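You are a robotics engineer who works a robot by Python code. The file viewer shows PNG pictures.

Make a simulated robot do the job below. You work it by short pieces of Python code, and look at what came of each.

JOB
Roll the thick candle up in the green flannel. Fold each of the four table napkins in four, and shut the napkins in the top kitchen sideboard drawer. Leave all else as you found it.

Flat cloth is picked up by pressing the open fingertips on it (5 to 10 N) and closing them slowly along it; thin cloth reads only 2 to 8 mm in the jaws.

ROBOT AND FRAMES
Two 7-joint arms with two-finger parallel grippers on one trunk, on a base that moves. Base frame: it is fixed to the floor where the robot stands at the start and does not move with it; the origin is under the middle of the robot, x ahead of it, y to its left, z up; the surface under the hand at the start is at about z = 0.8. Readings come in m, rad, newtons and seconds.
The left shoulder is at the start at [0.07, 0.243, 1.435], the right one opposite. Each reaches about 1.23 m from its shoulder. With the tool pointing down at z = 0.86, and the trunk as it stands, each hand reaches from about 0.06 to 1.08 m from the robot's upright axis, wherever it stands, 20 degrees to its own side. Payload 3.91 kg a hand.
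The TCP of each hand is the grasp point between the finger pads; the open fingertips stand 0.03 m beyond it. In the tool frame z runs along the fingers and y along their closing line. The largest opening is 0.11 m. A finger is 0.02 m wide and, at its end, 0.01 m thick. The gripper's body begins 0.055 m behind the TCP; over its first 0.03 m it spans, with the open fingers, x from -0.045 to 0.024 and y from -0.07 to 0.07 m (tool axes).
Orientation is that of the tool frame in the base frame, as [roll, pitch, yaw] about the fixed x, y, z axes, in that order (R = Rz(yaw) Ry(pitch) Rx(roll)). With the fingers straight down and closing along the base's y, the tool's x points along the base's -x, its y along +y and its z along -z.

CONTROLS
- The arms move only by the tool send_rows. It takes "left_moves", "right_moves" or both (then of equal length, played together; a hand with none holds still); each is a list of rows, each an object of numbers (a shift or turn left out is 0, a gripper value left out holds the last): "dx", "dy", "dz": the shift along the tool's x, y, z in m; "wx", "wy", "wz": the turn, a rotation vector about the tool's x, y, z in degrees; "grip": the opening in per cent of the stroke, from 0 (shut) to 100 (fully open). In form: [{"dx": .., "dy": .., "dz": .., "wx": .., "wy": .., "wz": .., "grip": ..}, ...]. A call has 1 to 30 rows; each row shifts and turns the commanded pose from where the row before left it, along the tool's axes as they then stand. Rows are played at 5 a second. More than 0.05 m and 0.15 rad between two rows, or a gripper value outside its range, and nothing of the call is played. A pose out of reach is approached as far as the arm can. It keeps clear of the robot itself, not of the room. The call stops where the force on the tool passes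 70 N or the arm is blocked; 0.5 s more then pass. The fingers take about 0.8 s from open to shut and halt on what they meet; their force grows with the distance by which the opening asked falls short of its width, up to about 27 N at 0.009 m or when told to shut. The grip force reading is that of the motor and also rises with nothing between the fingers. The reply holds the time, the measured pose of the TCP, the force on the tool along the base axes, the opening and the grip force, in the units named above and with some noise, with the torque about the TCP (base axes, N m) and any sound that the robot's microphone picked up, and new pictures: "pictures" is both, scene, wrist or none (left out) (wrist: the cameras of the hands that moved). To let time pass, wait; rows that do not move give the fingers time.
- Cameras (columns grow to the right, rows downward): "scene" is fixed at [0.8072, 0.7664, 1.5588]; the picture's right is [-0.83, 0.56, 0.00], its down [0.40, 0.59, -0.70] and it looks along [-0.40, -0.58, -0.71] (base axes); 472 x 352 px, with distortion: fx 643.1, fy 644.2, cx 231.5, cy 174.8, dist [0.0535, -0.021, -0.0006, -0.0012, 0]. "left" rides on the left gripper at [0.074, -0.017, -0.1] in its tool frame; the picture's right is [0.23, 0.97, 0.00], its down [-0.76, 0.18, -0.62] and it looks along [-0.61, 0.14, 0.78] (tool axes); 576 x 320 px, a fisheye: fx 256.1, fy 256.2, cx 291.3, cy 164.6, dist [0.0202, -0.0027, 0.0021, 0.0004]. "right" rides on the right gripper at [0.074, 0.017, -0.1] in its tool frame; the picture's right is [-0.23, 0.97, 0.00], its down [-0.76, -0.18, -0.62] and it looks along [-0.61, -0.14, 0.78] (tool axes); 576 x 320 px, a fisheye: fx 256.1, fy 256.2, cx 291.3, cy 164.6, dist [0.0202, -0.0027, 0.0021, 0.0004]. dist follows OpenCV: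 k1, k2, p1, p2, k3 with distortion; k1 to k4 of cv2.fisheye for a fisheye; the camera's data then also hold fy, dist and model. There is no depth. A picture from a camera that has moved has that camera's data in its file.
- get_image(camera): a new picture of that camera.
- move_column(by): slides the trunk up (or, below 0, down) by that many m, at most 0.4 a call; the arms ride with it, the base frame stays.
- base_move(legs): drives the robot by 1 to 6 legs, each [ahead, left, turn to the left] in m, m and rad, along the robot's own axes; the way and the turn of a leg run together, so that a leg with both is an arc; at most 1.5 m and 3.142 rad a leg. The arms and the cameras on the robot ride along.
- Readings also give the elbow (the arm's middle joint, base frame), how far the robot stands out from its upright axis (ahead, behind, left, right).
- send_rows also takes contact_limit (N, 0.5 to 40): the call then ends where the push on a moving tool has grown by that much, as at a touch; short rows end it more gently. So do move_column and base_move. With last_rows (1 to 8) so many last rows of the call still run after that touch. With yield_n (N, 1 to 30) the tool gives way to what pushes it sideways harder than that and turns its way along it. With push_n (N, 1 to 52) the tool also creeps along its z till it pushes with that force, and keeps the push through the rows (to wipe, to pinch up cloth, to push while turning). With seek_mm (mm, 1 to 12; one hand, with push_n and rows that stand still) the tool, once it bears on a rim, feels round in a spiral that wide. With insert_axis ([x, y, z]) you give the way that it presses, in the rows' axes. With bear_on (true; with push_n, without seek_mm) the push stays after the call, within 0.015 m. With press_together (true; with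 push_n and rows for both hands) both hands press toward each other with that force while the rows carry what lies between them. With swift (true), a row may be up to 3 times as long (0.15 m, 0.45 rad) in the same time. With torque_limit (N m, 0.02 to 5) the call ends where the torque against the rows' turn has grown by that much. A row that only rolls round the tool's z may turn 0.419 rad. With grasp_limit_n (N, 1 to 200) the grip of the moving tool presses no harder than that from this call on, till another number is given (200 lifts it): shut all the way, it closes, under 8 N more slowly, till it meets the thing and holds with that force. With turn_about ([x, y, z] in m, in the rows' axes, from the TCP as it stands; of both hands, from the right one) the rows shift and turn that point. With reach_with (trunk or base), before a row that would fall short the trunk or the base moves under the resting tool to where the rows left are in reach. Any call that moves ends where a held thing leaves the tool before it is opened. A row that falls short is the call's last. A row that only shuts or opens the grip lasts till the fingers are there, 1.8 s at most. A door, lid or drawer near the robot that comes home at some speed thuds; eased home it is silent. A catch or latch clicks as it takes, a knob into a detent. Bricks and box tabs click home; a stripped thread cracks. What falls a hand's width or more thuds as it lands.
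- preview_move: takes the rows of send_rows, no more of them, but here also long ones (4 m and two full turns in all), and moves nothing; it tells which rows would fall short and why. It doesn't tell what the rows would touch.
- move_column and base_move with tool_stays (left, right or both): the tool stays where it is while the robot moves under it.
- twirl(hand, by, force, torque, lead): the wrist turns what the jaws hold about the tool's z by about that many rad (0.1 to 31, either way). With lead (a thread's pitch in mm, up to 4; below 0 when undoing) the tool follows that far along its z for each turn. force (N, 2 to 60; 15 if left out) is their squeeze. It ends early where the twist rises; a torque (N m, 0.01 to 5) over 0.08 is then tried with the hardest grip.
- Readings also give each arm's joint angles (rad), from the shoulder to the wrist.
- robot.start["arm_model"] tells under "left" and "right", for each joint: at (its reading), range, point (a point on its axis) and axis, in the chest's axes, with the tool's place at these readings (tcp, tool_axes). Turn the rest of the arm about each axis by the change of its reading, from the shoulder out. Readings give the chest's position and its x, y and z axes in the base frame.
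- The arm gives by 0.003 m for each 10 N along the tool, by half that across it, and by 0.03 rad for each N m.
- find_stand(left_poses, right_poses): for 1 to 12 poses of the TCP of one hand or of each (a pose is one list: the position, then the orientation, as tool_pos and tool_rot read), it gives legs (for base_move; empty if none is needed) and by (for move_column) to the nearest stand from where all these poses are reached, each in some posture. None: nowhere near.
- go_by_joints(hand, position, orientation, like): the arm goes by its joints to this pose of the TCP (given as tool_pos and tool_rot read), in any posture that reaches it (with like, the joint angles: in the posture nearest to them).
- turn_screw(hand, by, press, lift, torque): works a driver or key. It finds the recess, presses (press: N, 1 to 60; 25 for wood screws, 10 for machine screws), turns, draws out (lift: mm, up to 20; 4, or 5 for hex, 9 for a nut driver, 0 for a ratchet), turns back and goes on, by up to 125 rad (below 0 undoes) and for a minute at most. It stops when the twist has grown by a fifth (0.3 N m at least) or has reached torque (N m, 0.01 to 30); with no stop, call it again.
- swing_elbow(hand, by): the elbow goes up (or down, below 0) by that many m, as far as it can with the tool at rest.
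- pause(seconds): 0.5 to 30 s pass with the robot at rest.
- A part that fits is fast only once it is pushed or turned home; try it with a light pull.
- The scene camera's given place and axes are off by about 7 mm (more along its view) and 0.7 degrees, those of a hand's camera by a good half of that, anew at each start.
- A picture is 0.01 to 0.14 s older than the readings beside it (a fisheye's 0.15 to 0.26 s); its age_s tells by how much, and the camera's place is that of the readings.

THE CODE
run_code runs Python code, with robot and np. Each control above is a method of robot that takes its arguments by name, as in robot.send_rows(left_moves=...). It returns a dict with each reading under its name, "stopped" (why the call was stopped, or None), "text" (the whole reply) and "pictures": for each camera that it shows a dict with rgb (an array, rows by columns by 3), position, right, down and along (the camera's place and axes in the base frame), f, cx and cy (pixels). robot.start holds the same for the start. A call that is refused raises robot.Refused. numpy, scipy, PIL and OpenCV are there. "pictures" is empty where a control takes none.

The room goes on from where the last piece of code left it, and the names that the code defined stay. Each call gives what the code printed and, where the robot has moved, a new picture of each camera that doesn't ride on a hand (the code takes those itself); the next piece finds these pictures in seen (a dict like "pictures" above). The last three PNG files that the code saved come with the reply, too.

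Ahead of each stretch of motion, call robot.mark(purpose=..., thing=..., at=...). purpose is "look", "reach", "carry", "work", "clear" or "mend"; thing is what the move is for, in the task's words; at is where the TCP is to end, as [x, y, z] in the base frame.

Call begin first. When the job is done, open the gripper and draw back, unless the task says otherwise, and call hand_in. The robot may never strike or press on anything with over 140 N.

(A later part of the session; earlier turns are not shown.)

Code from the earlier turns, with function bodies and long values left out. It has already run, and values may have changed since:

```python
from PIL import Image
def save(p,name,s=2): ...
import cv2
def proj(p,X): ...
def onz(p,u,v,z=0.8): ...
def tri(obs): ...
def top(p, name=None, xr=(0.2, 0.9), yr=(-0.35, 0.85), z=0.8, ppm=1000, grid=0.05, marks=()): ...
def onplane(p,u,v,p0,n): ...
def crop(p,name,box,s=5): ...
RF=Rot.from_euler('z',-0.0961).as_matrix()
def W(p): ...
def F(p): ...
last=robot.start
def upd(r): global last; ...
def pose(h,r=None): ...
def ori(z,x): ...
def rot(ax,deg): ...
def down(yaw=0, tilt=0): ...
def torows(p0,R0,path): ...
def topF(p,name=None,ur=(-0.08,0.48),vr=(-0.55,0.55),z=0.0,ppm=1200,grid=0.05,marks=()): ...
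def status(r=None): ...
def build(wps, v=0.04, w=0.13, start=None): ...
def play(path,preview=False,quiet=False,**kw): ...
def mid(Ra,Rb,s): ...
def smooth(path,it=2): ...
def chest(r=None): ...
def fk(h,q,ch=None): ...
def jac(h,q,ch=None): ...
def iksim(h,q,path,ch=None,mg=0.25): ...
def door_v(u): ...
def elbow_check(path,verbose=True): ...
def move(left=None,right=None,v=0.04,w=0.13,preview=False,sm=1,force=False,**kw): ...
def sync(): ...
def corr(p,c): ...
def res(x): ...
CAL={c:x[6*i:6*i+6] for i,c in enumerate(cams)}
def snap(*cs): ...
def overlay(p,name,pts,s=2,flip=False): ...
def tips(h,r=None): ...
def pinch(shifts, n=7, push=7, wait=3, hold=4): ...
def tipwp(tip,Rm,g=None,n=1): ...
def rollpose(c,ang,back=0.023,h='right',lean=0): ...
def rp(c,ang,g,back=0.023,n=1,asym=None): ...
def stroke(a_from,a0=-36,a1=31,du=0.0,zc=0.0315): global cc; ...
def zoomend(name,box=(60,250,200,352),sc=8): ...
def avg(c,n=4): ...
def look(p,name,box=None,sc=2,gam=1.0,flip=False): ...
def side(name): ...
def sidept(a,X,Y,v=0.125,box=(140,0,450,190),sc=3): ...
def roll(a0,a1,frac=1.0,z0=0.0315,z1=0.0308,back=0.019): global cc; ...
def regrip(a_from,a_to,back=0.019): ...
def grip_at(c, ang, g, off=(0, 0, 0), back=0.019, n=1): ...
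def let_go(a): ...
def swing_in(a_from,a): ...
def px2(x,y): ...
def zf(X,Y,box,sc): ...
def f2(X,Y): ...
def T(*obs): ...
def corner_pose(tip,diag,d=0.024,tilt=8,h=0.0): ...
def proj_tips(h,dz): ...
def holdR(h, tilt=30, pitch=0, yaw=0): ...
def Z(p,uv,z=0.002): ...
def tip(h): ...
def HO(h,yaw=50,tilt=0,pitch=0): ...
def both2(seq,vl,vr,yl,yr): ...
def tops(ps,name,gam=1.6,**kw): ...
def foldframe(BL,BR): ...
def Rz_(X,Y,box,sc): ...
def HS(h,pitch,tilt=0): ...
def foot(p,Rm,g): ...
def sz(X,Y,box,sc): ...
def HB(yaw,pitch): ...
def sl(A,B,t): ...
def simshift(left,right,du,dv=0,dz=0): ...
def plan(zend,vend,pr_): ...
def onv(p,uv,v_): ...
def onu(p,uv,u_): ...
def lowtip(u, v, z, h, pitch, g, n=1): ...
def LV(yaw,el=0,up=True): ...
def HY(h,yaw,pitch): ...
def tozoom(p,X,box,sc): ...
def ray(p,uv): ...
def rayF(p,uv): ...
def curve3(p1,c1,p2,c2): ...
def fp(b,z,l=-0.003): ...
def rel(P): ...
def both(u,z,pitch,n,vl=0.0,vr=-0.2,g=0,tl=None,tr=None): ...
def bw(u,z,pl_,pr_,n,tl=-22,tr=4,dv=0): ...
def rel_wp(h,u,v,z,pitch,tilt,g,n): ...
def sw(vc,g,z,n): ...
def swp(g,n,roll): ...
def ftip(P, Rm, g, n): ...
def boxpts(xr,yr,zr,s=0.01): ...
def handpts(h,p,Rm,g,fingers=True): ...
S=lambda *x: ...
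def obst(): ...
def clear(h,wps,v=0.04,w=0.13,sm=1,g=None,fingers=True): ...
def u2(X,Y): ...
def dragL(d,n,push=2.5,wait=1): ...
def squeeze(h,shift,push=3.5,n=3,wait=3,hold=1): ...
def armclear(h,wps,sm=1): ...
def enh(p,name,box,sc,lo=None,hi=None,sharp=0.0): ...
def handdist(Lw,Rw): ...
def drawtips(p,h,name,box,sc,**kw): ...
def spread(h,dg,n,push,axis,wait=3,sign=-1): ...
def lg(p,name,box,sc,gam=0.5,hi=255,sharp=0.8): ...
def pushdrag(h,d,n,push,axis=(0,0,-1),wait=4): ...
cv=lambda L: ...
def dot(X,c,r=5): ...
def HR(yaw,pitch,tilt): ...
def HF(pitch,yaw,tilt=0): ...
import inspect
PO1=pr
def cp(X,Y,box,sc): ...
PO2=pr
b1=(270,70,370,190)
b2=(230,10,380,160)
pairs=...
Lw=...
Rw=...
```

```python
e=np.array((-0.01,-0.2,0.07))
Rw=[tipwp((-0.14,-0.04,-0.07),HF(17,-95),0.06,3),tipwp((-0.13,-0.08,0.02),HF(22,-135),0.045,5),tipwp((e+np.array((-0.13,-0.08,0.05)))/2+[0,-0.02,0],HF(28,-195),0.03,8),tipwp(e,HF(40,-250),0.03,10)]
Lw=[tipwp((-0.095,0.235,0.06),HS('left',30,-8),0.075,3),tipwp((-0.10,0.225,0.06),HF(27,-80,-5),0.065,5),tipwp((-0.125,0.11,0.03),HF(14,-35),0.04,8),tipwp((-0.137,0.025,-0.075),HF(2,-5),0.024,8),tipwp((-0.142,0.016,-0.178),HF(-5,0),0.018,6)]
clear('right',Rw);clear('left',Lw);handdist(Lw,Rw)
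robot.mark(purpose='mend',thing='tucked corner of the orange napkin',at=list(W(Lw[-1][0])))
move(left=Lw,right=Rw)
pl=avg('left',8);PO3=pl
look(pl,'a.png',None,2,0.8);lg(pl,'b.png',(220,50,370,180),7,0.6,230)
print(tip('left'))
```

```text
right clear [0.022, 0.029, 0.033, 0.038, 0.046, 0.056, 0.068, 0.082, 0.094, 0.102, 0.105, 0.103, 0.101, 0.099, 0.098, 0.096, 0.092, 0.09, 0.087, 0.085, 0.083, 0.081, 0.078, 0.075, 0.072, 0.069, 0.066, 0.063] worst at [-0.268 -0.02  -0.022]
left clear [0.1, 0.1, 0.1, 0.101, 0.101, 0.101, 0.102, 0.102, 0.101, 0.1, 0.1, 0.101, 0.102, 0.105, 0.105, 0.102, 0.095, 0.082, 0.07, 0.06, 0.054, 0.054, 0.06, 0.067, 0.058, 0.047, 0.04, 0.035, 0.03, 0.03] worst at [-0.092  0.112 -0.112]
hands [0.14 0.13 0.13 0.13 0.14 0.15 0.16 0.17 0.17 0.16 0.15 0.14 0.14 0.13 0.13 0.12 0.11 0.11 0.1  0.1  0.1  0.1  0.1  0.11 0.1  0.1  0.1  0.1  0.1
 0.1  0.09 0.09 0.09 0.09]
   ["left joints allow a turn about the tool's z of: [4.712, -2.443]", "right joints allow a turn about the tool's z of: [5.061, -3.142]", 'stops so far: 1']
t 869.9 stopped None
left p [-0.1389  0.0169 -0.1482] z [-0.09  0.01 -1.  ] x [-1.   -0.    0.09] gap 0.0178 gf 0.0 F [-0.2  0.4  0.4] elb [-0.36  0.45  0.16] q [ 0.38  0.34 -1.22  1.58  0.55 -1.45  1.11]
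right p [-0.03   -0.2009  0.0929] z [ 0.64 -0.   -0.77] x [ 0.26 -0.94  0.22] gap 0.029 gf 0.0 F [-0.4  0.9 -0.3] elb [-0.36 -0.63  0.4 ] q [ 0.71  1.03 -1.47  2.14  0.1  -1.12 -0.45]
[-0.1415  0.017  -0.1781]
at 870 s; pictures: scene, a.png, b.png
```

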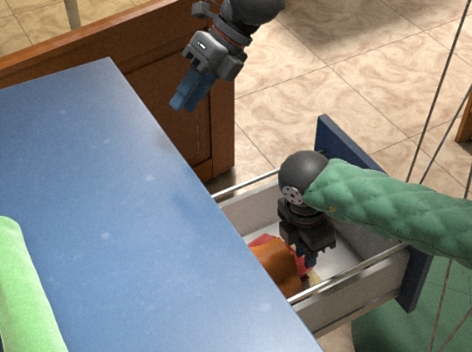

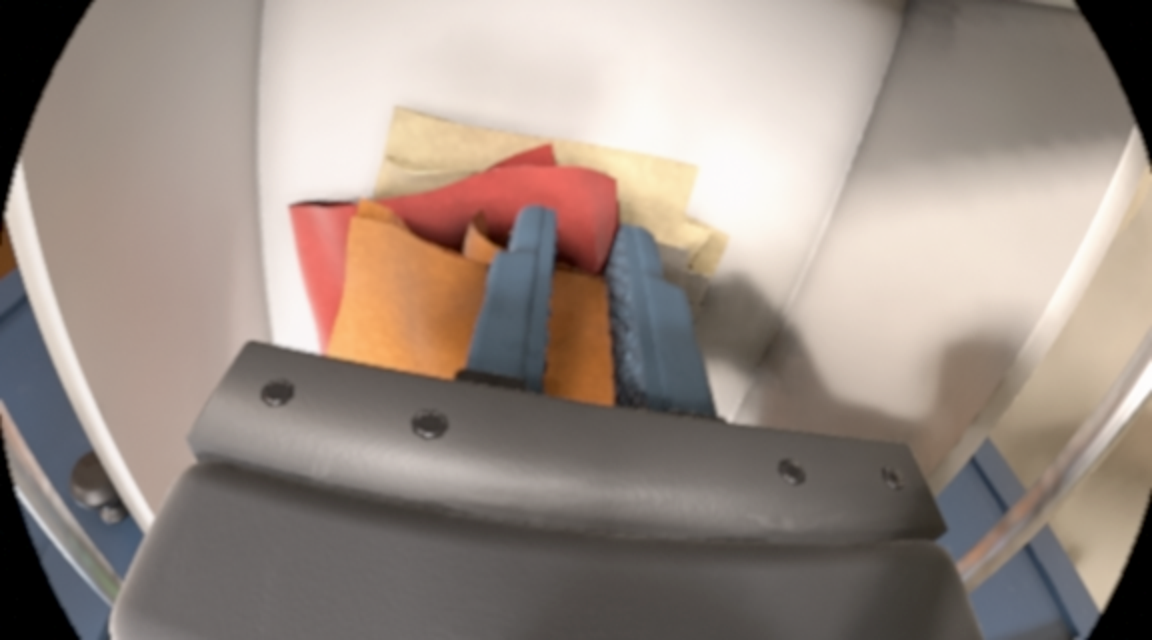

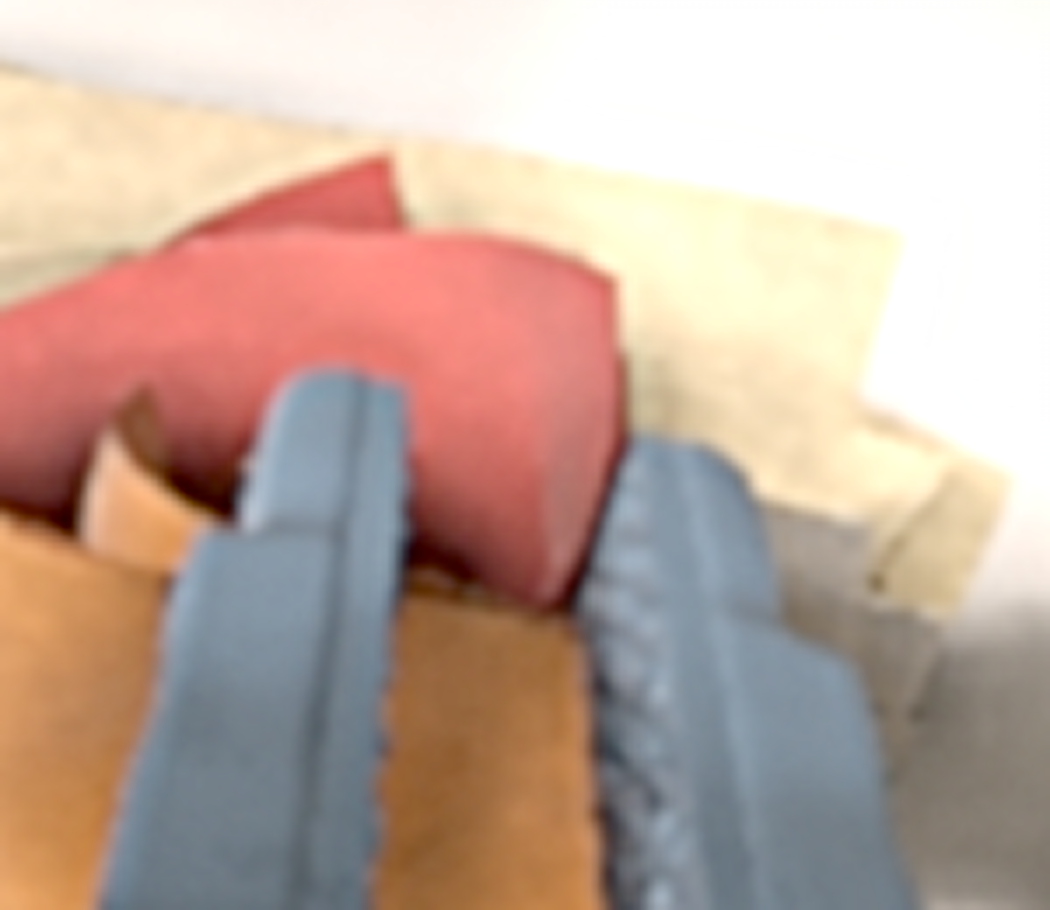

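```python
b3=(220,50,370,180)
print(Z(PO3,cp(145,385,b3,7),-0.207),'t3 was (-0.137,-0.0184)')
print(Z(PO3,cp(615,280,b3,7),-0.2035),'red c was (-0.1587,0.0229)')
print(Z(PO3,cp(110,425,b3,7),-0.1924),'t2 was (-0.137,-0.019)')
print(Z(PO3,(360/2,200/2),-0.1953),'t4 was (-0.137,-0.0576)')
print(Z(PO3,(350/2,218/2),-0.1935),'t5 was (-0.132,-0.0623)')
T((PO3,cp(145,385,b3,7)),(PO2,cp(345,456,b2,7)),(PO1,cp(190,485,b1,9)))
T((PO3,cp(615,280,b3,7)),(PO2,(476/2,50/2)),(PO1,(492/2,168/2)))
T((PO3,cp(110,425,b3,7)),(PO2,cp(385,508,b2,7)),(PO1,cp(225,575,b1,9)))
T((PO3,(360/2,200/2)),(PO2,cp(420,838,b2,7)),(PO1,cp(320,925,b1,9)))
print(tips('left'))
for nm,XY in dict(Bin=(405,385),Bout=(290,378),Ain=(635,435),Ain2=(580,600),Aout=(735,460)).items(): print(nm,Z(PO3,cp(*XY,b3,7),-0.178))
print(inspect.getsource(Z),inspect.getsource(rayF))
```

```text
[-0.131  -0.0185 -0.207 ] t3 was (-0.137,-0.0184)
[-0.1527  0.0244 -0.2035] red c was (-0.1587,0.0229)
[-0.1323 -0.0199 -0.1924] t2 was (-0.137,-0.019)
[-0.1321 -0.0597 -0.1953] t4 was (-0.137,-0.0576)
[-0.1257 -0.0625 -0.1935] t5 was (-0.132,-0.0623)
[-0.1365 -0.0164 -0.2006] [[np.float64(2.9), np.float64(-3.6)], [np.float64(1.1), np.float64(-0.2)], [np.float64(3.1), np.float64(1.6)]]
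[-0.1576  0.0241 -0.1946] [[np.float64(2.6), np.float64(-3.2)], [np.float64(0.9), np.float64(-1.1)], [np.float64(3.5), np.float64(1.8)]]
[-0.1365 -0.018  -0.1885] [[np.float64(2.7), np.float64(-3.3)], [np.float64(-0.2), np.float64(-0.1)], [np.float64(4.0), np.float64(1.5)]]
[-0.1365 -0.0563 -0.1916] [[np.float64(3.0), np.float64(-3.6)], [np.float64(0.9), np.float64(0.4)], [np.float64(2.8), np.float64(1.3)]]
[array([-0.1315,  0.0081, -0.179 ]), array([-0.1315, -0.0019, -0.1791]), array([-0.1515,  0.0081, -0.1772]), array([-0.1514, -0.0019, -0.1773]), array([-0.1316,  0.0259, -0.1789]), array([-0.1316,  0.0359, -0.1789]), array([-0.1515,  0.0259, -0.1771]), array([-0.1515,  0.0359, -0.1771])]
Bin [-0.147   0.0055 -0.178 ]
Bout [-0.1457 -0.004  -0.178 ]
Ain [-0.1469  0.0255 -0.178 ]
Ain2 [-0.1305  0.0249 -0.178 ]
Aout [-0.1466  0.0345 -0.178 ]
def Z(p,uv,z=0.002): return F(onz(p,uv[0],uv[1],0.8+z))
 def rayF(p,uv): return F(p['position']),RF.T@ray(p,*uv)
at 870 s; pictures: none, as the robot has not moved
```

```python
robot.mark(purpose='mend',thing='tucked corner of the orange napkin',at=list(W(np.array((-0.1365,0.012,-0.182)))))
move(left=[tipwp((-0.1375,0.012,-0.190),HF(-5,0),0.009,3)],quiet=True)
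move(left=[tipwp((-0.1365,0.012,-0.204),HF(-5,0),0.009,3),tipwp((-0.1365,0.012,-0.218),HF(-5,0),0.009,5)],sm=0,contact_limit=2.0)
pl=avg('left',8);PO4=pl
lg(pl,'b.png',(220,50,370,180),7,0.8,255)
print(tip('left'))
```

```text
["left joints allow a turn about the tool's z of: [4.712, -2.443]", 'stops so far: 1']
  off left [ 0.0003 -0.0002  0.0036] 0.008
STOPPED stopped in row 8 (left hand): the force on the tool changed by as much as was asked; the commanded pose now lies on the row's line, as far along as the tool got
   ["left joints allow a turn about the tool's z of: [4.712, -2.443]", 'stops so far: 1', "stopped in row 8 (left hand): the force on the tool changed by as much as was asked; the commanded pose now lies on the row's line, as far along as the tool got"]
t 873.2 stopped stopped in row 8 (left hand): the force on the tool changed by as much as was asked; the commanded pose now lies on the row's line, as far along as the tool got
left p [-0.1336  0.0118 -0.1845] z [-0.09  0.01 -1.  ] x [-1.    0.01  0.09] gap 0.0097 gf 0.0 F [-0.5 -0.2  1.7] elb [-0.35  0.43  0.15] q [ 0.38  0.31 -1.24  1.48  0.55 -1.38  1.08]
right p [-0.0299 -0.2009  0.0928] z [ 0.64 -0.   -0.77] x [ 0.26 -0.94  0.22] gap 0.029 gf 0.1 F [-0.5  0.8 -0.4] elb [-0.36 -0.63  0.4 ] q [ 0.71  1.03 -1.47  2.14  0.1  -1.12 -0.45]
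[-0.1361  0.012  -0.2144]
at 873 s; pictures: scene, b.png
```

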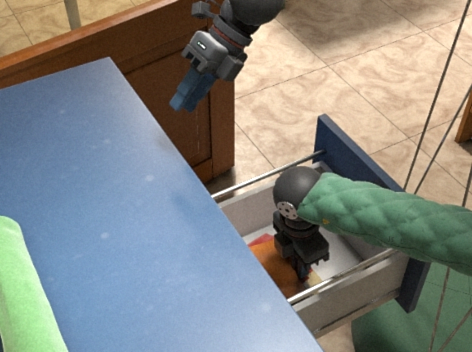

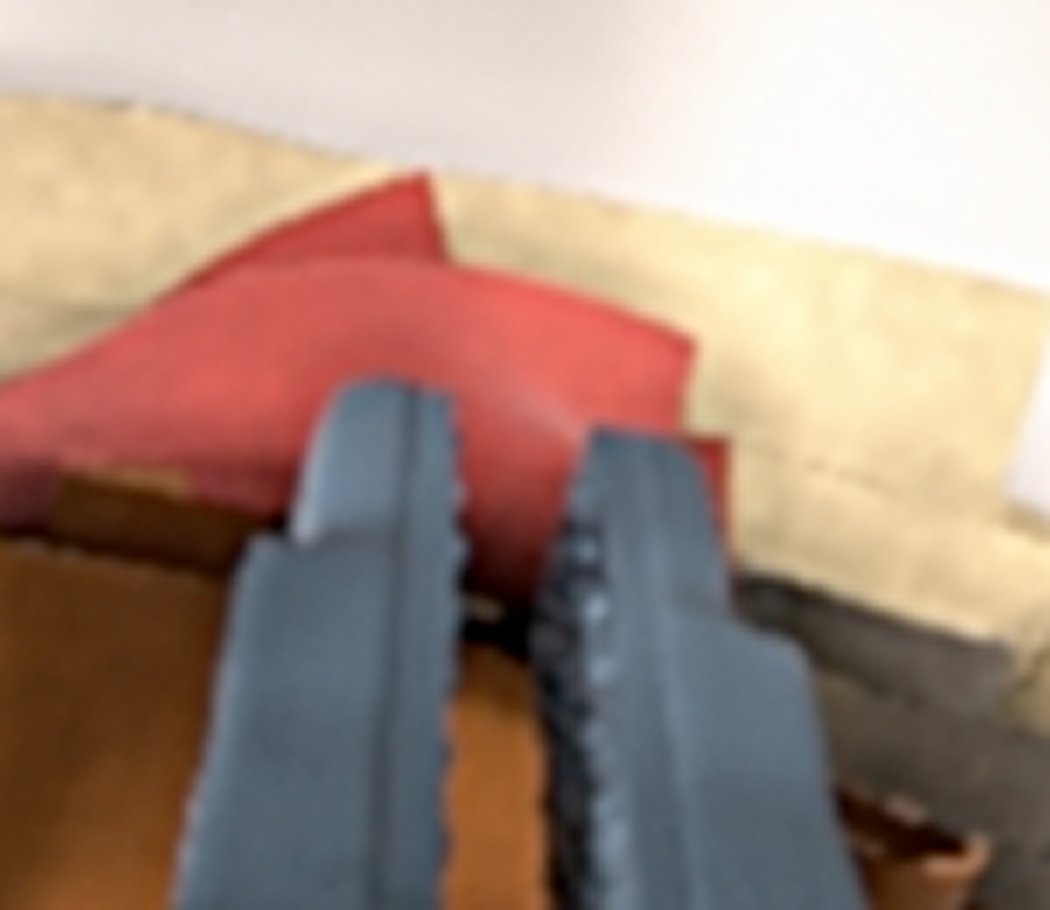

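```python
status()
pl=avg('left',10);PO4=pl;ps=avg('scene',6)
lg(pl,'a.png',(170,50,400,200),5,0.55,220);look(pl,'b.png',None,2,0.7);lg(ps,'c.png',(240,225,320,305),10,0.6,200)
print(tips('left'))
b3=(220,50,370,180)
for nm,XY in dict(loopL=(55,465),loopM=(185,478),hemB=(280,520),L1a=(0,540),L1b=(230,572),L1c=(490,650),mid=(485,605),Bfront=(380,380),Aback=(535,610)).items(): print(nm,[Z(pl,cp(*XY,b3,7),z).round(4) for z in (-0.213,-0.2)])
```

```text
t 873.2 stopped stopped in row 8 (left hand): the force on the tool changed by as much as was asked; the commanded pose now lies on the row's line, as far along as the tool got
left p [-0.1336  0.0118 -0.1845] z [-0.09  0.01 -1.  ] x [-1.    0.01  0.09] gap 0.0097 gf 0.0 F [-0.5 -0.2  1.7] elb [-0.35  0.43  0.15] q [ 0.38  0.31 -1.24  1.48  0.55 -1.38  1.08]
right p [-0.0299 -0.2009  0.0928] z [ 0.64 -0.   -0.77] x [ 0.26 -0.94  0.22] gap 0.029 gf 0.1 F [-0.5  0.8 -0.4] elb [-0.36 -0.63  0.4 ] q [ 0.71  1.03 -1.47  2.14  0.1  -1.12 -0.45]
[array([-0.1262,  0.0071, -0.2153]), array([-0.1263, -0.0029, -0.2153]), array([-0.1461,  0.0072, -0.2136]), array([-0.1462, -0.0028, -0.2136]), array([-0.1261,  0.0168, -0.2152]), array([-0.1261,  0.0268, -0.2152]), array([-0.1461,  0.0169, -0.2135]), array([-0.146 ,  0.0269, -0.2134])]
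loopL [array([-0.1296, -0.0274, -0.213 ]), array([-0.1356, -0.0255, -0.2   ])]
loopM [array([-0.1304, -0.0162, -0.213 ]), array([-0.1364, -0.0154, -0.2   ])]
hemB [array([-0.1281, -0.0076, -0.213 ]), array([-0.1343, -0.0075, -0.2   ])]
L1a [array([-0.1216, -0.0315, -0.213 ]), array([-0.1284, -0.0293, -0.2   ])]
L1b [array([-0.1223, -0.0111, -0.213 ]), array([-0.129 , -0.0107, -0.2   ])]
L1c [array([-0.1193,  0.0128, -0.213 ]), array([-0.1263,  0.0109, -0.2   ])]
mid [array([-0.1236,  0.0114, -0.213 ]), array([-0.1302,  0.0097, -0.2   ])]
Bfront [array([-0.1423, -0.0016, -0.213 ]), array([-0.1472, -0.0021, -0.2   ])]
Aback [array([-0.124 ,  0.0158, -0.213 ]), array([-0.1306,  0.0137, -0.2   ])]
at 873 s; pictures: a.png, b.png, c.png
```

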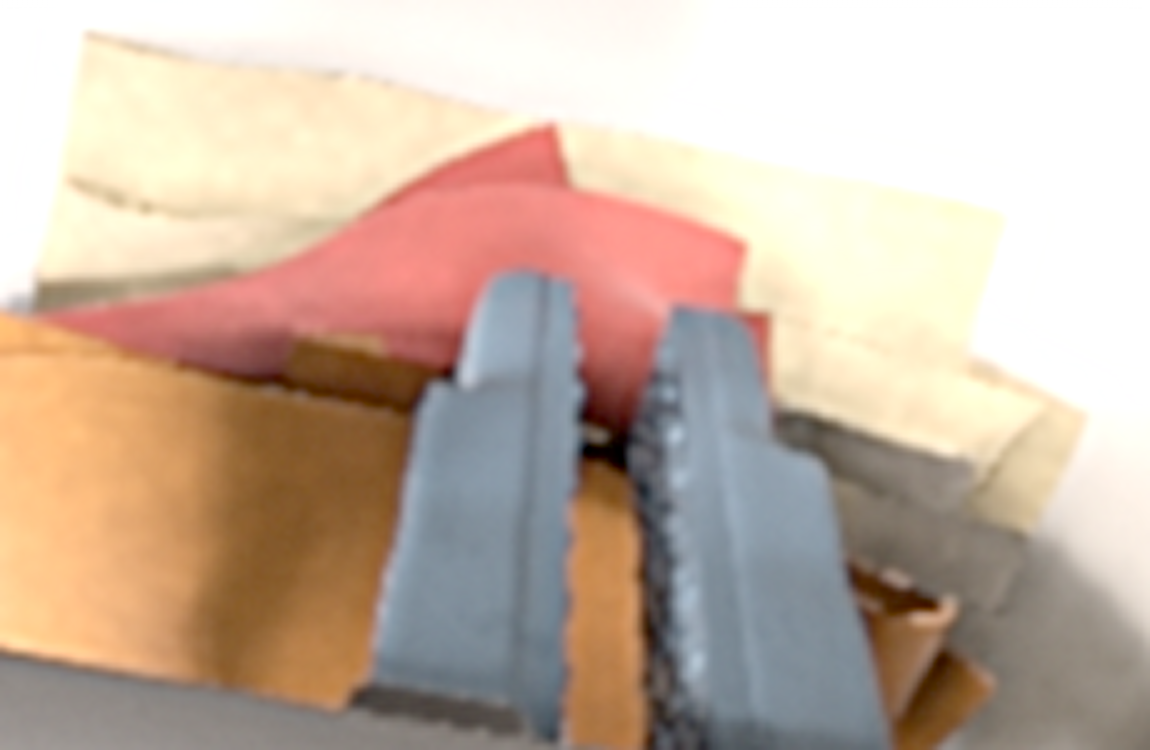

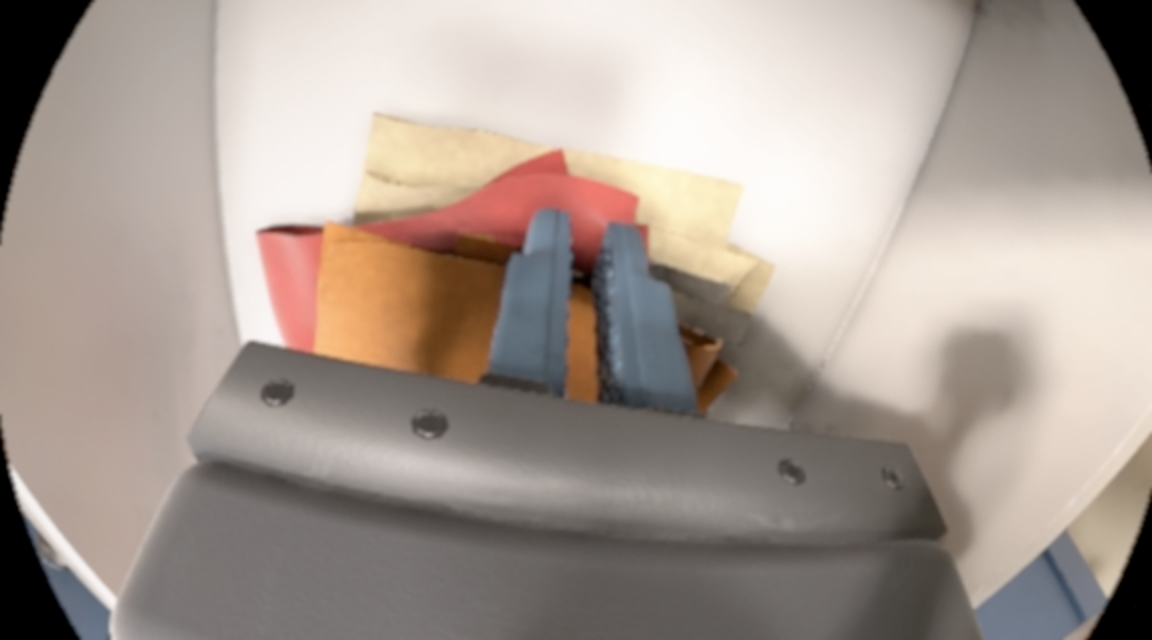

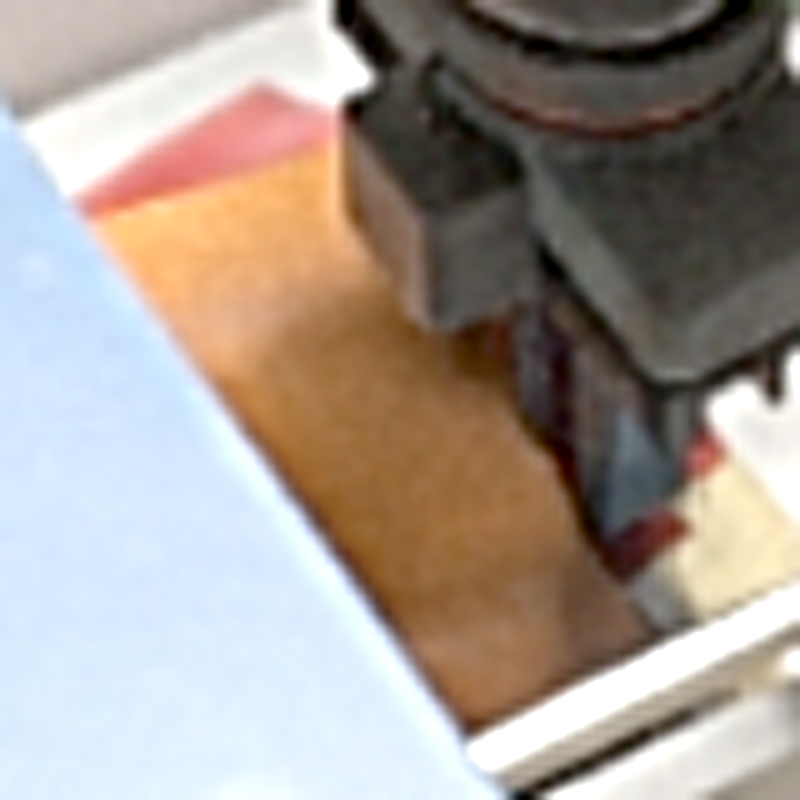

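```python
wp=[tipwp((-0.139,0.012,-0.200),HF(-5,0),0.010,2),tipwp((-0.139,0.012,-0.182),down(-14,-5),0.035,3),tipwp((-0.137,0.014,-0.178),down(-29,-5),0.072,3)]
clear('left',wp);armclear('left',wp)
robot.mark(purpose='mend',thing='tucked corner of the orange napkin',at=list(W(wp[-1][0])))
move(left=wp)
pl=avg('left',10);PO5=pl
lg(pl,'a.png',(190,40,400,200),5,0.6,240)
tops([pl],'b.png',0.7,ur=(-0.19,-0.07),vr=(-0.11,0.11),z=-0.205,ppm=5000,grid=0.02)
print(tip('left'))
```

```text
left clear [0.03, 0.03, 0.029, 0.03, 0.032, 0.033, 0.034, 0.035] worst at [-0.148  0.112 -0.112]
left forearm [0.048, 0.052, 0.057, 0.063, 0.068, 0.073, 0.076, 0.08] worst [-0.268  0.162 -0.022]
   ["left joints allow a turn about the tool's z of: [4.189, -2.967]", 'stops so far: 1']
t 875.3 stopped None
left p [-0.135   0.0137 -0.1482] z [-0.08  0.04 -1.  ] x [-0.87  0.48  0.09] gap 0.0717 gf 0.2 F [-0.3  0.1  0.6] elb [-0.31  0.45  0.18] q [ 0.49  0.35 -1.36  1.56  0.62 -1.42  0.7 ]
right p [-0.0299 -0.2008  0.0928] z [ 0.64 -0.   -0.77] x [ 0.26 -0.94  0.22] gap 0.029 gf 0.1 F [-0.5  0.8 -0.3] elb [-0.36 -0.63  0.4 ] q [ 0.71  1.03 -1.47  2.15  0.1  -1.12 -0.45]
[-0.1375  0.0149 -0.1781]
at 875 s; pictures: scene, a.png, b.png
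```

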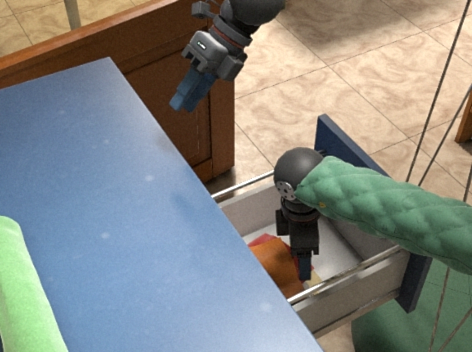

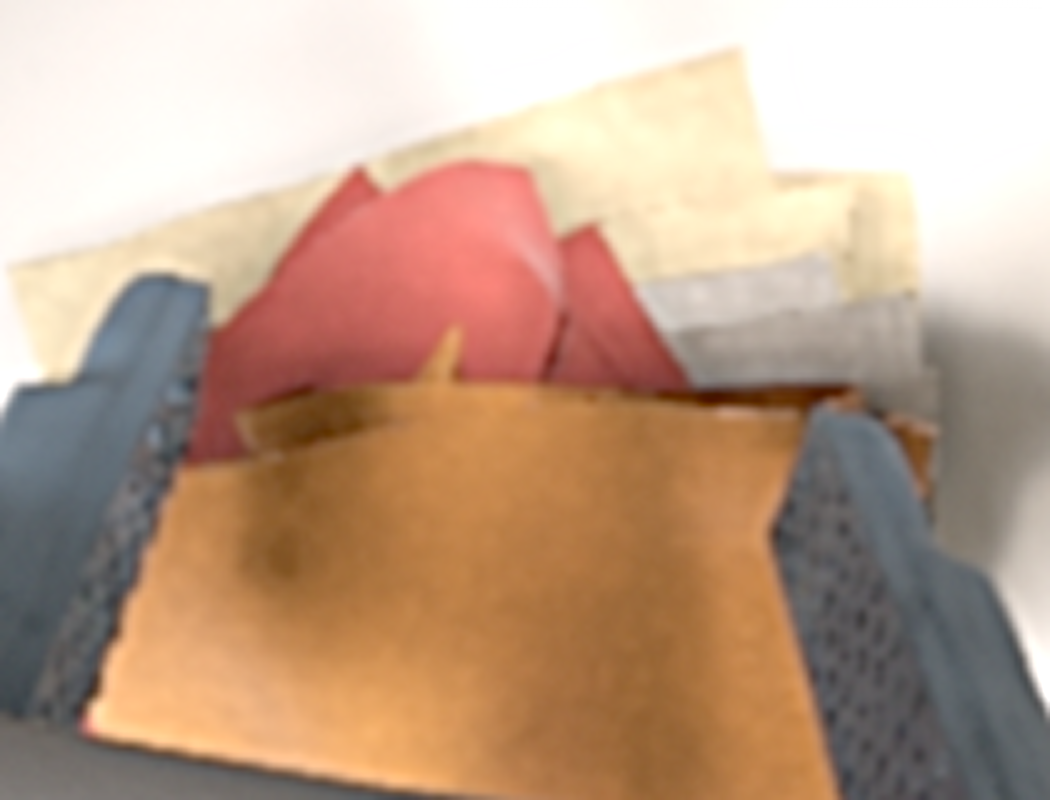

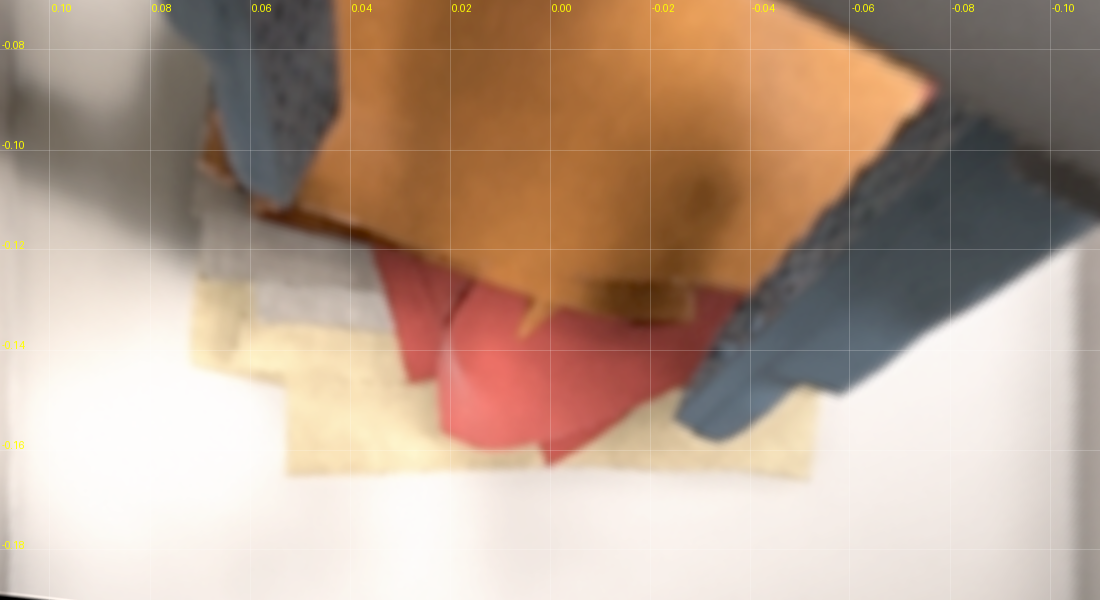

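```python
status()
pl=avg('left',12);PO5=pl
b5=(230,85,320,145)
lg(pl,'a.png',b5,12,0.8,240,1.0)
g=pl['rgb'].astype(float);ch=(g[...,1]-g[...,2])/(g[...,0]+1)
im=np.clip((ch[b5[1]:b5[3],b5[0]:b5[2]]+0.02)/0.4,0,1)*255
Image.fromarray(cv2.resize(im.astype(np.float32),None,fx=12,fy=12,interpolation=cv2.INTER_CUBIC).clip(0,255).astype(np.uint8)).save('b.png')
print(tips('left'))
bb=(190,40,400,200)
for nm,XY in dict(t1=(458,325),t1a=(455,382),t1b=(418,380),fold=(238,412),h1=(560,388),h2=(700,392),h3=(850,388),Bin=(208,285),Bback=(187,450),Ain=(820,405),Aback=(772,540)).items(): print(nm,[Z(pl,cp(*XY,bb,5),z).round(4) for z in (-0.21,-0.2,-0.178)])
```

```text
t 875.3 stopped None
left p [-0.135   0.0137 -0.1482] z [-0.08  0.04 -1.  ] x [-0.87  0.48  0.09] gap 0.0717 gf 0.2 F [-0.3  0.1  0.6] elb [-0.31  0.45  0.18] q [ 0.49  0.35 -1.36  1.56  0.62 -1.42  0.7 ]
right p [-0.0299 -0.2008  0.0928] z [ 0.64 -0.   -0.77] x [ 0.26 -0.94  0.22] gap 0.029 gf 0.1 F [-0.5  0.8 -0.3] elb [-0.36 -0.63  0.4 ] q [ 0.71  1.03 -1.47  2.15  0.1  -1.12 -0.45]
[array([-0.1462, -0.0213, -0.1787]), array([-0.1511, -0.0301, -0.1787]), array([-0.1636, -0.0116, -0.1769]), array([-0.1685, -0.0204, -0.1769]), array([-0.1114,  0.0414, -0.1792]), array([-0.1066,  0.0501, -0.1793]), array([-0.1288,  0.051 , -0.1774]), array([-0.124 ,  0.0598, -0.1775])]
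t1 [array([-0.1355,  0.0059, -0.21  ]), array([-0.1389,  0.0071, -0.2   ]), array([-0.1466,  0.0098, -0.178 ])]
t1a [array([-0.1271,  0.0028, -0.21  ]), array([-0.1311,  0.0042, -0.2   ]), array([-0.1398,  0.0073, -0.178 ])]
t1b [array([-0.129 , -0.0022, -0.21  ]), array([-0.1328, -0.0005, -0.2   ]), array([-0.1413,  0.0032, -0.178 ])]
fold [array([-0.1321, -0.0295, -0.21  ]), array([-0.1358, -0.0262, -0.2   ]), array([-0.1439, -0.019 , -0.178 ])]
h1 [array([-0.1218,  0.0173, -0.21  ]), array([-0.1261,  0.0179, -0.2   ]), array([-0.1355,  0.0191, -0.178 ])]
h2 [array([-0.1156,  0.0371, -0.21  ]), array([-0.1202,  0.0365, -0.2   ]), array([-0.1304,  0.0353, -0.178 ])]
h3 [array([-0.1102,  0.0594, -0.21  ]), array([-0.1152,  0.0576, -0.2   ]), array([-0.126 ,  0.0535, -0.178 ])]
Bin [array([-0.1521, -0.0264, -0.21  ]), array([-0.1547, -0.0233, -0.2   ]), array([-0.1602, -0.0165, -0.178 ])]
Bback [array([-0.1287, -0.0394, -0.21  ]), array([-0.1326, -0.0356, -0.2   ]), array([-0.1411, -0.0271, -0.178 ])]
Ain [array([-0.1087,  0.0544, -0.21  ]), array([-0.1137,  0.0529, -0.2   ]), array([-0.1247,  0.0494, -0.178 ])]
Aback [array([-0.0875,  0.0431, -0.21  ]), array([-0.0937,  0.0422, -0.2   ]), array([-0.1075,  0.0402, -0.178 ])]
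at 875 s; pictures: a.png, b.png
```

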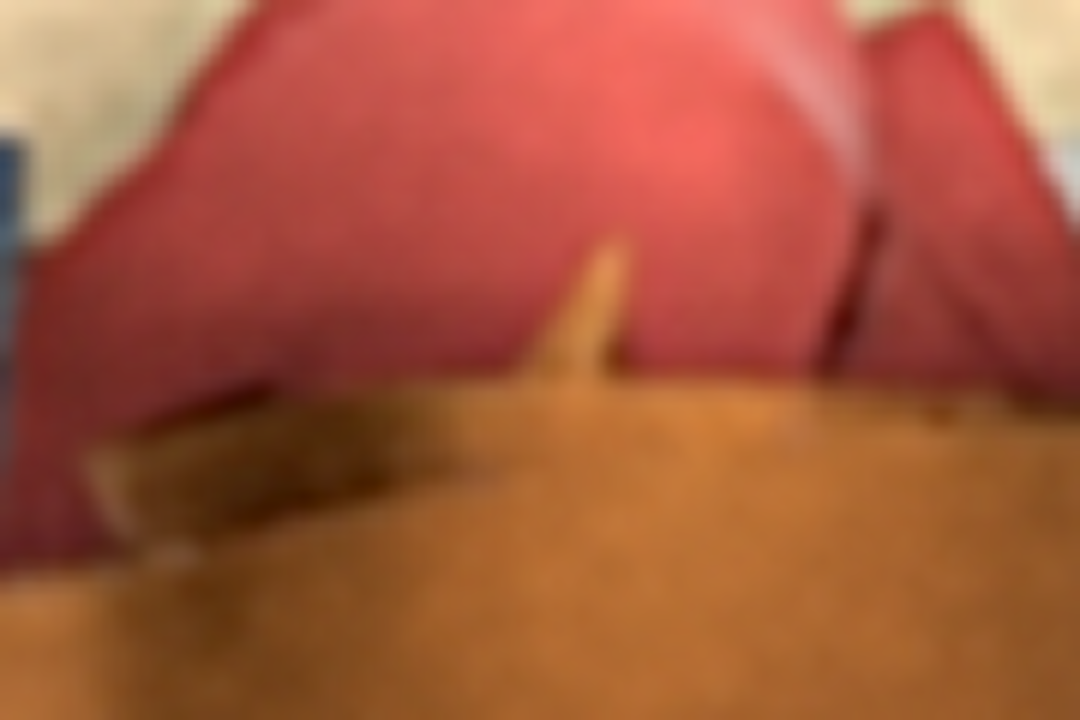

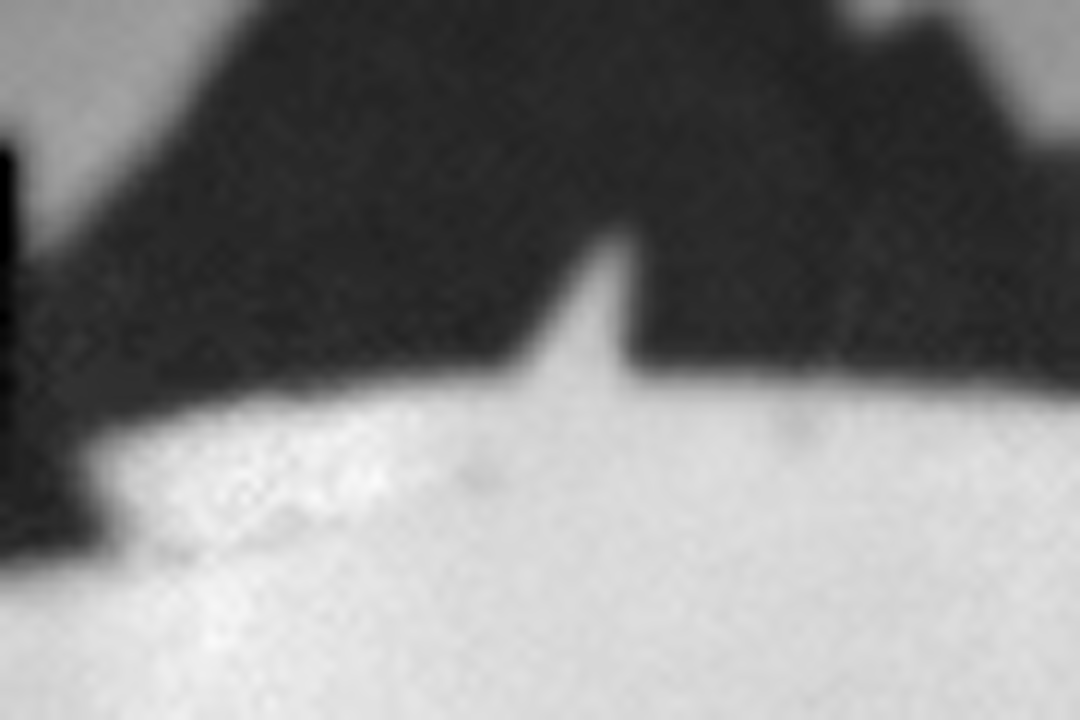

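```python
yw=29;e_=np.array([np.sin(np.radians(yw)),np.cos(np.radians(yw)),0]);n_=np.array([e_[1],-e_[0],0])
RB=rot(list(n_),1.5)@down(-yw,-6)
g=0.045;Bc=np.array([-0.144,0.0095,0]);c=Bc+(g/2+0.005)*e_
print(c,[k for k in last if 'left' in k])
wp=[tipwp(c+[0,0,-0.196],RB,g,4)]
clear('left',wp+[tipwp(c+[0,0,-0.217],RB,g,2),tipwp(c-0.025*e_+[0,0,-0.217],RB,g+0.05,2)])
robot.mark(purpose='mend',thing='tucked corner of the orange napkin',at=list(W(c+[0,0,-0.185])))
move(left=wp,quiet=True)
pl=avg('left',6);PO6=pl
base={k:np.array(last[k]) for k in last if 'left' in k and ('torque' in k or 'force' in k)};print(base)
lg(pl,'a.png',(200,60,380,190),6,0.7,240)
print(tips('left'))
```

```text
[-0.1307  0.0336  0.    ] ['left_tool_pos', 'left_tool_rot', 'left_wrist_force', 'left_moment', 'left_finger_gap', 'left_grip_force', 'left_joint angles', 'left_elbow', "left joints allow a turn about the tool's z of", 'trunk travel left (down, up)']
left clear [0.029, 0.024, 0.018, 0.014, 0.013, 0.015, 0.023, 0.033] worst at [-0.108  0.112 -0.12 ]
   ["left joints allow a turn about the tool's z of: [4.189, -2.967]", 'stops so far: 1']
{'left_wrist_force': array([-0.7,  0.1,  0.4]), 'left_grip_force': array(0.1)}
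[array([-0.1318,  0.0085, -0.1979]), array([-0.1366, -0.0002, -0.1982]), array([-0.1493,  0.018 , -0.1959]), array([-0.1541,  0.0092, -0.1962]), array([-0.1103,  0.0479, -0.1966]), array([-0.1055,  0.0567, -0.1963]), array([-0.1278,  0.0574, -0.1945]), array([-0.123 ,  0.0662, -0.1942])]
at 877 s; pictures: scene, a.png
```

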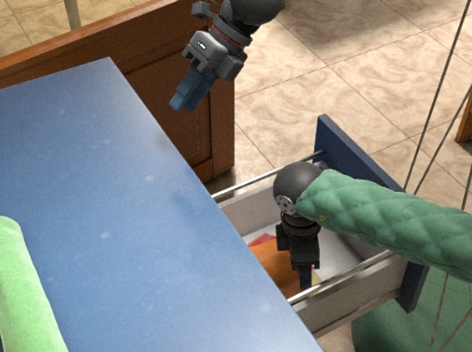

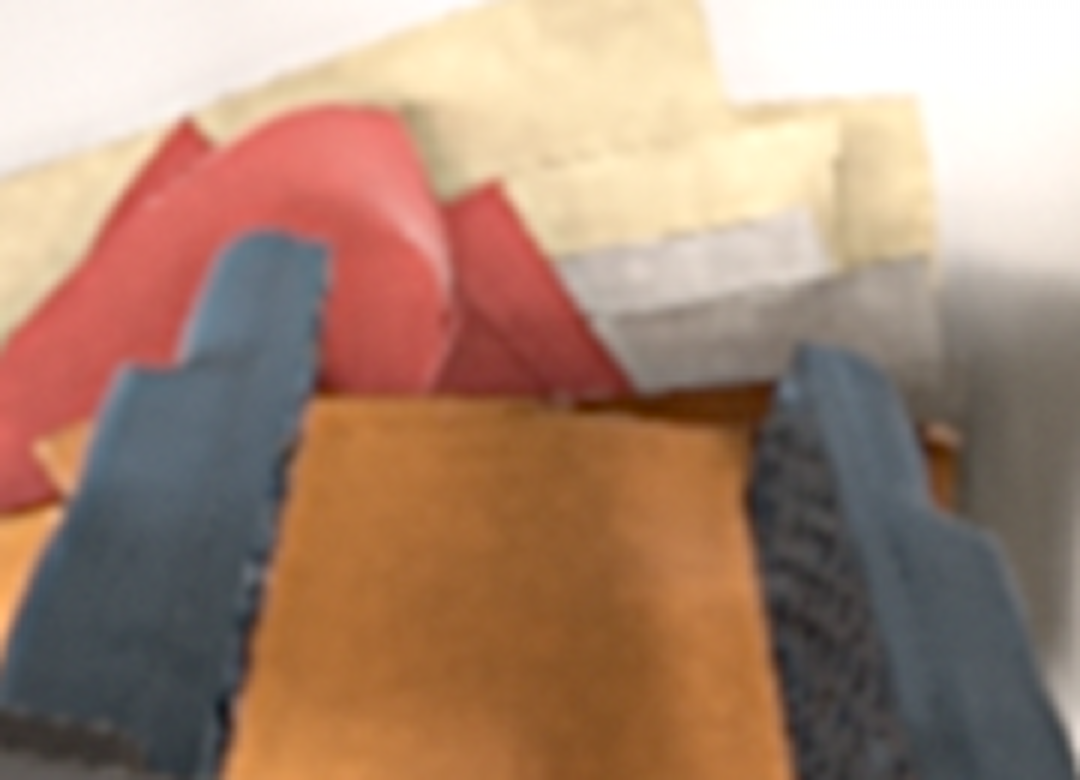

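```python
M0=np.array(last['left_moment']);F0=np.array(last['left_wrist_force'])
c2=c+[-0.0005,0.0005,0]
move(left=[tipwp(c2+[0,0,-0.208],RB,g,3),tipwp(c2+[0,0,-0.221],RB,g,6)],sm=0,contact_limit=3.0)
pl=avg('left',6);PO7=pl
def share():
    dF=RF.T@(np.array(last['left_wrist_force'])-F0);dM=RF.T@(np.array(last['left_moment'])-M0)
    print('dF',dF.round(2),'dM',dM.round(3),'offset along e',round(float((dM@n_-0.03*(dF@e_))/max(dF[2],0.3)),4))
share()
lg(pl,'a.png',(200,60,380,190),6,0.7,240)
print(tips('left'))
```

```text
off left [-0.0005 -0.0003  0.0054] 0.006
STOPPED stopped in row 9 (left hand): the force on the tool changed by as much as was asked; the commanded pose now lies on the row's line, as far along as the tool got
   ["left joints allow a turn about the tool's z of: [4.189, -2.967]", 'stops so far: 1', "stopped in row 9 (left hand): the force on the tool changed by as much as was asked; the commanded pose now lies on the row's line, as far along as the tool got"]
t 878.8 stopped stopped in row 9 (left hand): the force on the tool changed by as much as was asked; the commanded pose now lies on the row's line, as far along as the tool got
left p [-0.1293  0.0315 -0.1858] z [-0.08  0.08 -0.99] x [-0.87  0.48  0.1 ] gap 0.0447 gf 0.0 F [-0.4  0.1  2.4] elb [-0.32  0.45  0.17] q [ 0.48  0.34 -1.37  1.48  0.59 -1.39  0.67]
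right p [-0.0299 -0.2009  0.0928] z [ 0.64 -0.   -0.77] x [ 0.26 -0.94  0.22] gap 0.029 gf 0.1 F [-0.5  0.8 -0.4] elb [-0.36 -0.63  0.4 ] q [ 0.71  1.03 -1.47  2.14  0.1  -1.12 -0.45]
dF [0.3  0.03 2.  ] dM [-0.005  0.05   0.02 ] offset along e -0.0167
[array([-0.1338,  0.0096, -0.2174]), array([-0.1387,  0.0008, -0.2177]), array([-0.1512,  0.0192, -0.2153]), array([-0.1561,  0.0105, -0.2156]), array([-0.112 ,  0.0486, -0.216 ]), array([-0.1071,  0.0573, -0.2157]), array([-0.1294,  0.0582, -0.2139]), array([-0.1245,  0.0669, -0.2136])]
at 879 s; pictures: scene, a.png
```

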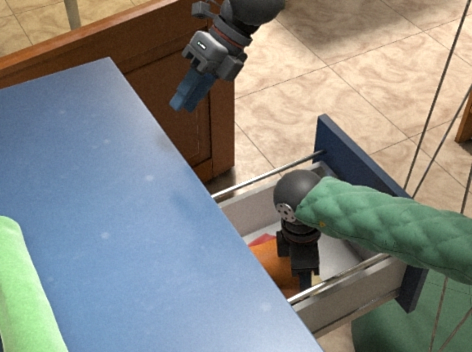

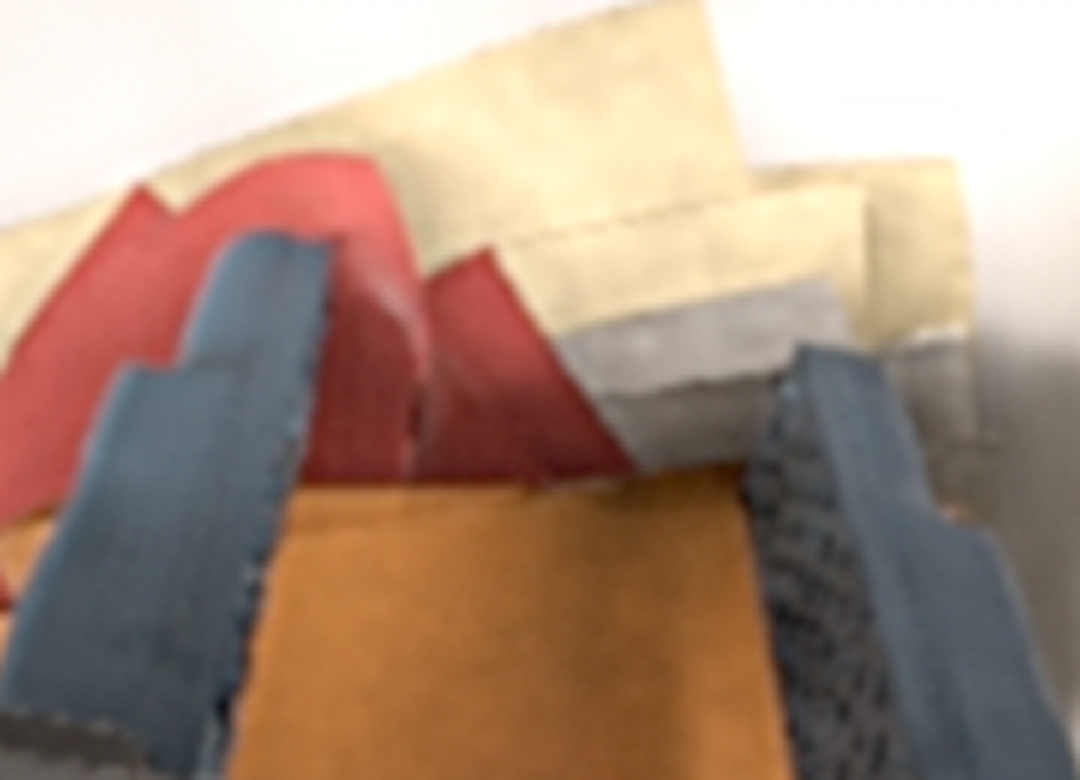

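```python
robot.mark(purpose='mend',thing='tucked corner of the orange napkin',at=list(W(pose('left')[0]-0.0075*e_)))
spread('left',0.015,3,4.0,(0,0,-1),wait=3)
share()
pl=avg('left',6);PO8=pl
lg(pl,'a.png',(180,60,400,200),5,0.7,240)
tops([PO7,pl],'b.png',0.7,ur=(-0.19,-0.07),vr=(-0.07,0.09),z=-0.21,ppm=4000,grid=0.02)
print(tips('left'))
```

```text
t 880.4 stopped None
left p [-0.1326  0.0254 -0.1871] z [-0.08  0.08 -0.99] x [-0.87  0.48  0.11] gap 0.0596 gf 0.2 F [-0.3  1.1  3.4] elb [-0.32  0.44  0.17] q [ 0.48  0.33 -1.38  1.47  0.59 -1.39  0.68]
right p [-0.03   -0.2009  0.0929] z [ 0.64 -0.   -0.77] x [ 0.26 -0.94  0.22] gap 0.029 gf 0.1 F [-0.5  0.7 -0.3] elb [-0.36 -0.63  0.4 ] q [ 0.71  1.03 -1.47  2.14  0.1  -1.12 -0.45]
dF [0.4  1.04 3.  ] dM [ 0.032 -0.017  0.03 ] offset along e 0.0009
[array([-0.1407, -0.003 , -0.219 ]), array([-0.1456, -0.0118, -0.2193]), array([-0.1581,  0.0066, -0.2169]), array([-0.163 , -0.0021, -0.2172]), array([-0.1117,  0.049 , -0.217 ]), array([-0.1069,  0.0578, -0.2166]), array([-0.1292,  0.0586, -0.2149]), array([-0.1243,  0.0674, -0.2145])]
at 880 s; pictures: scene, a.png, b.png
```

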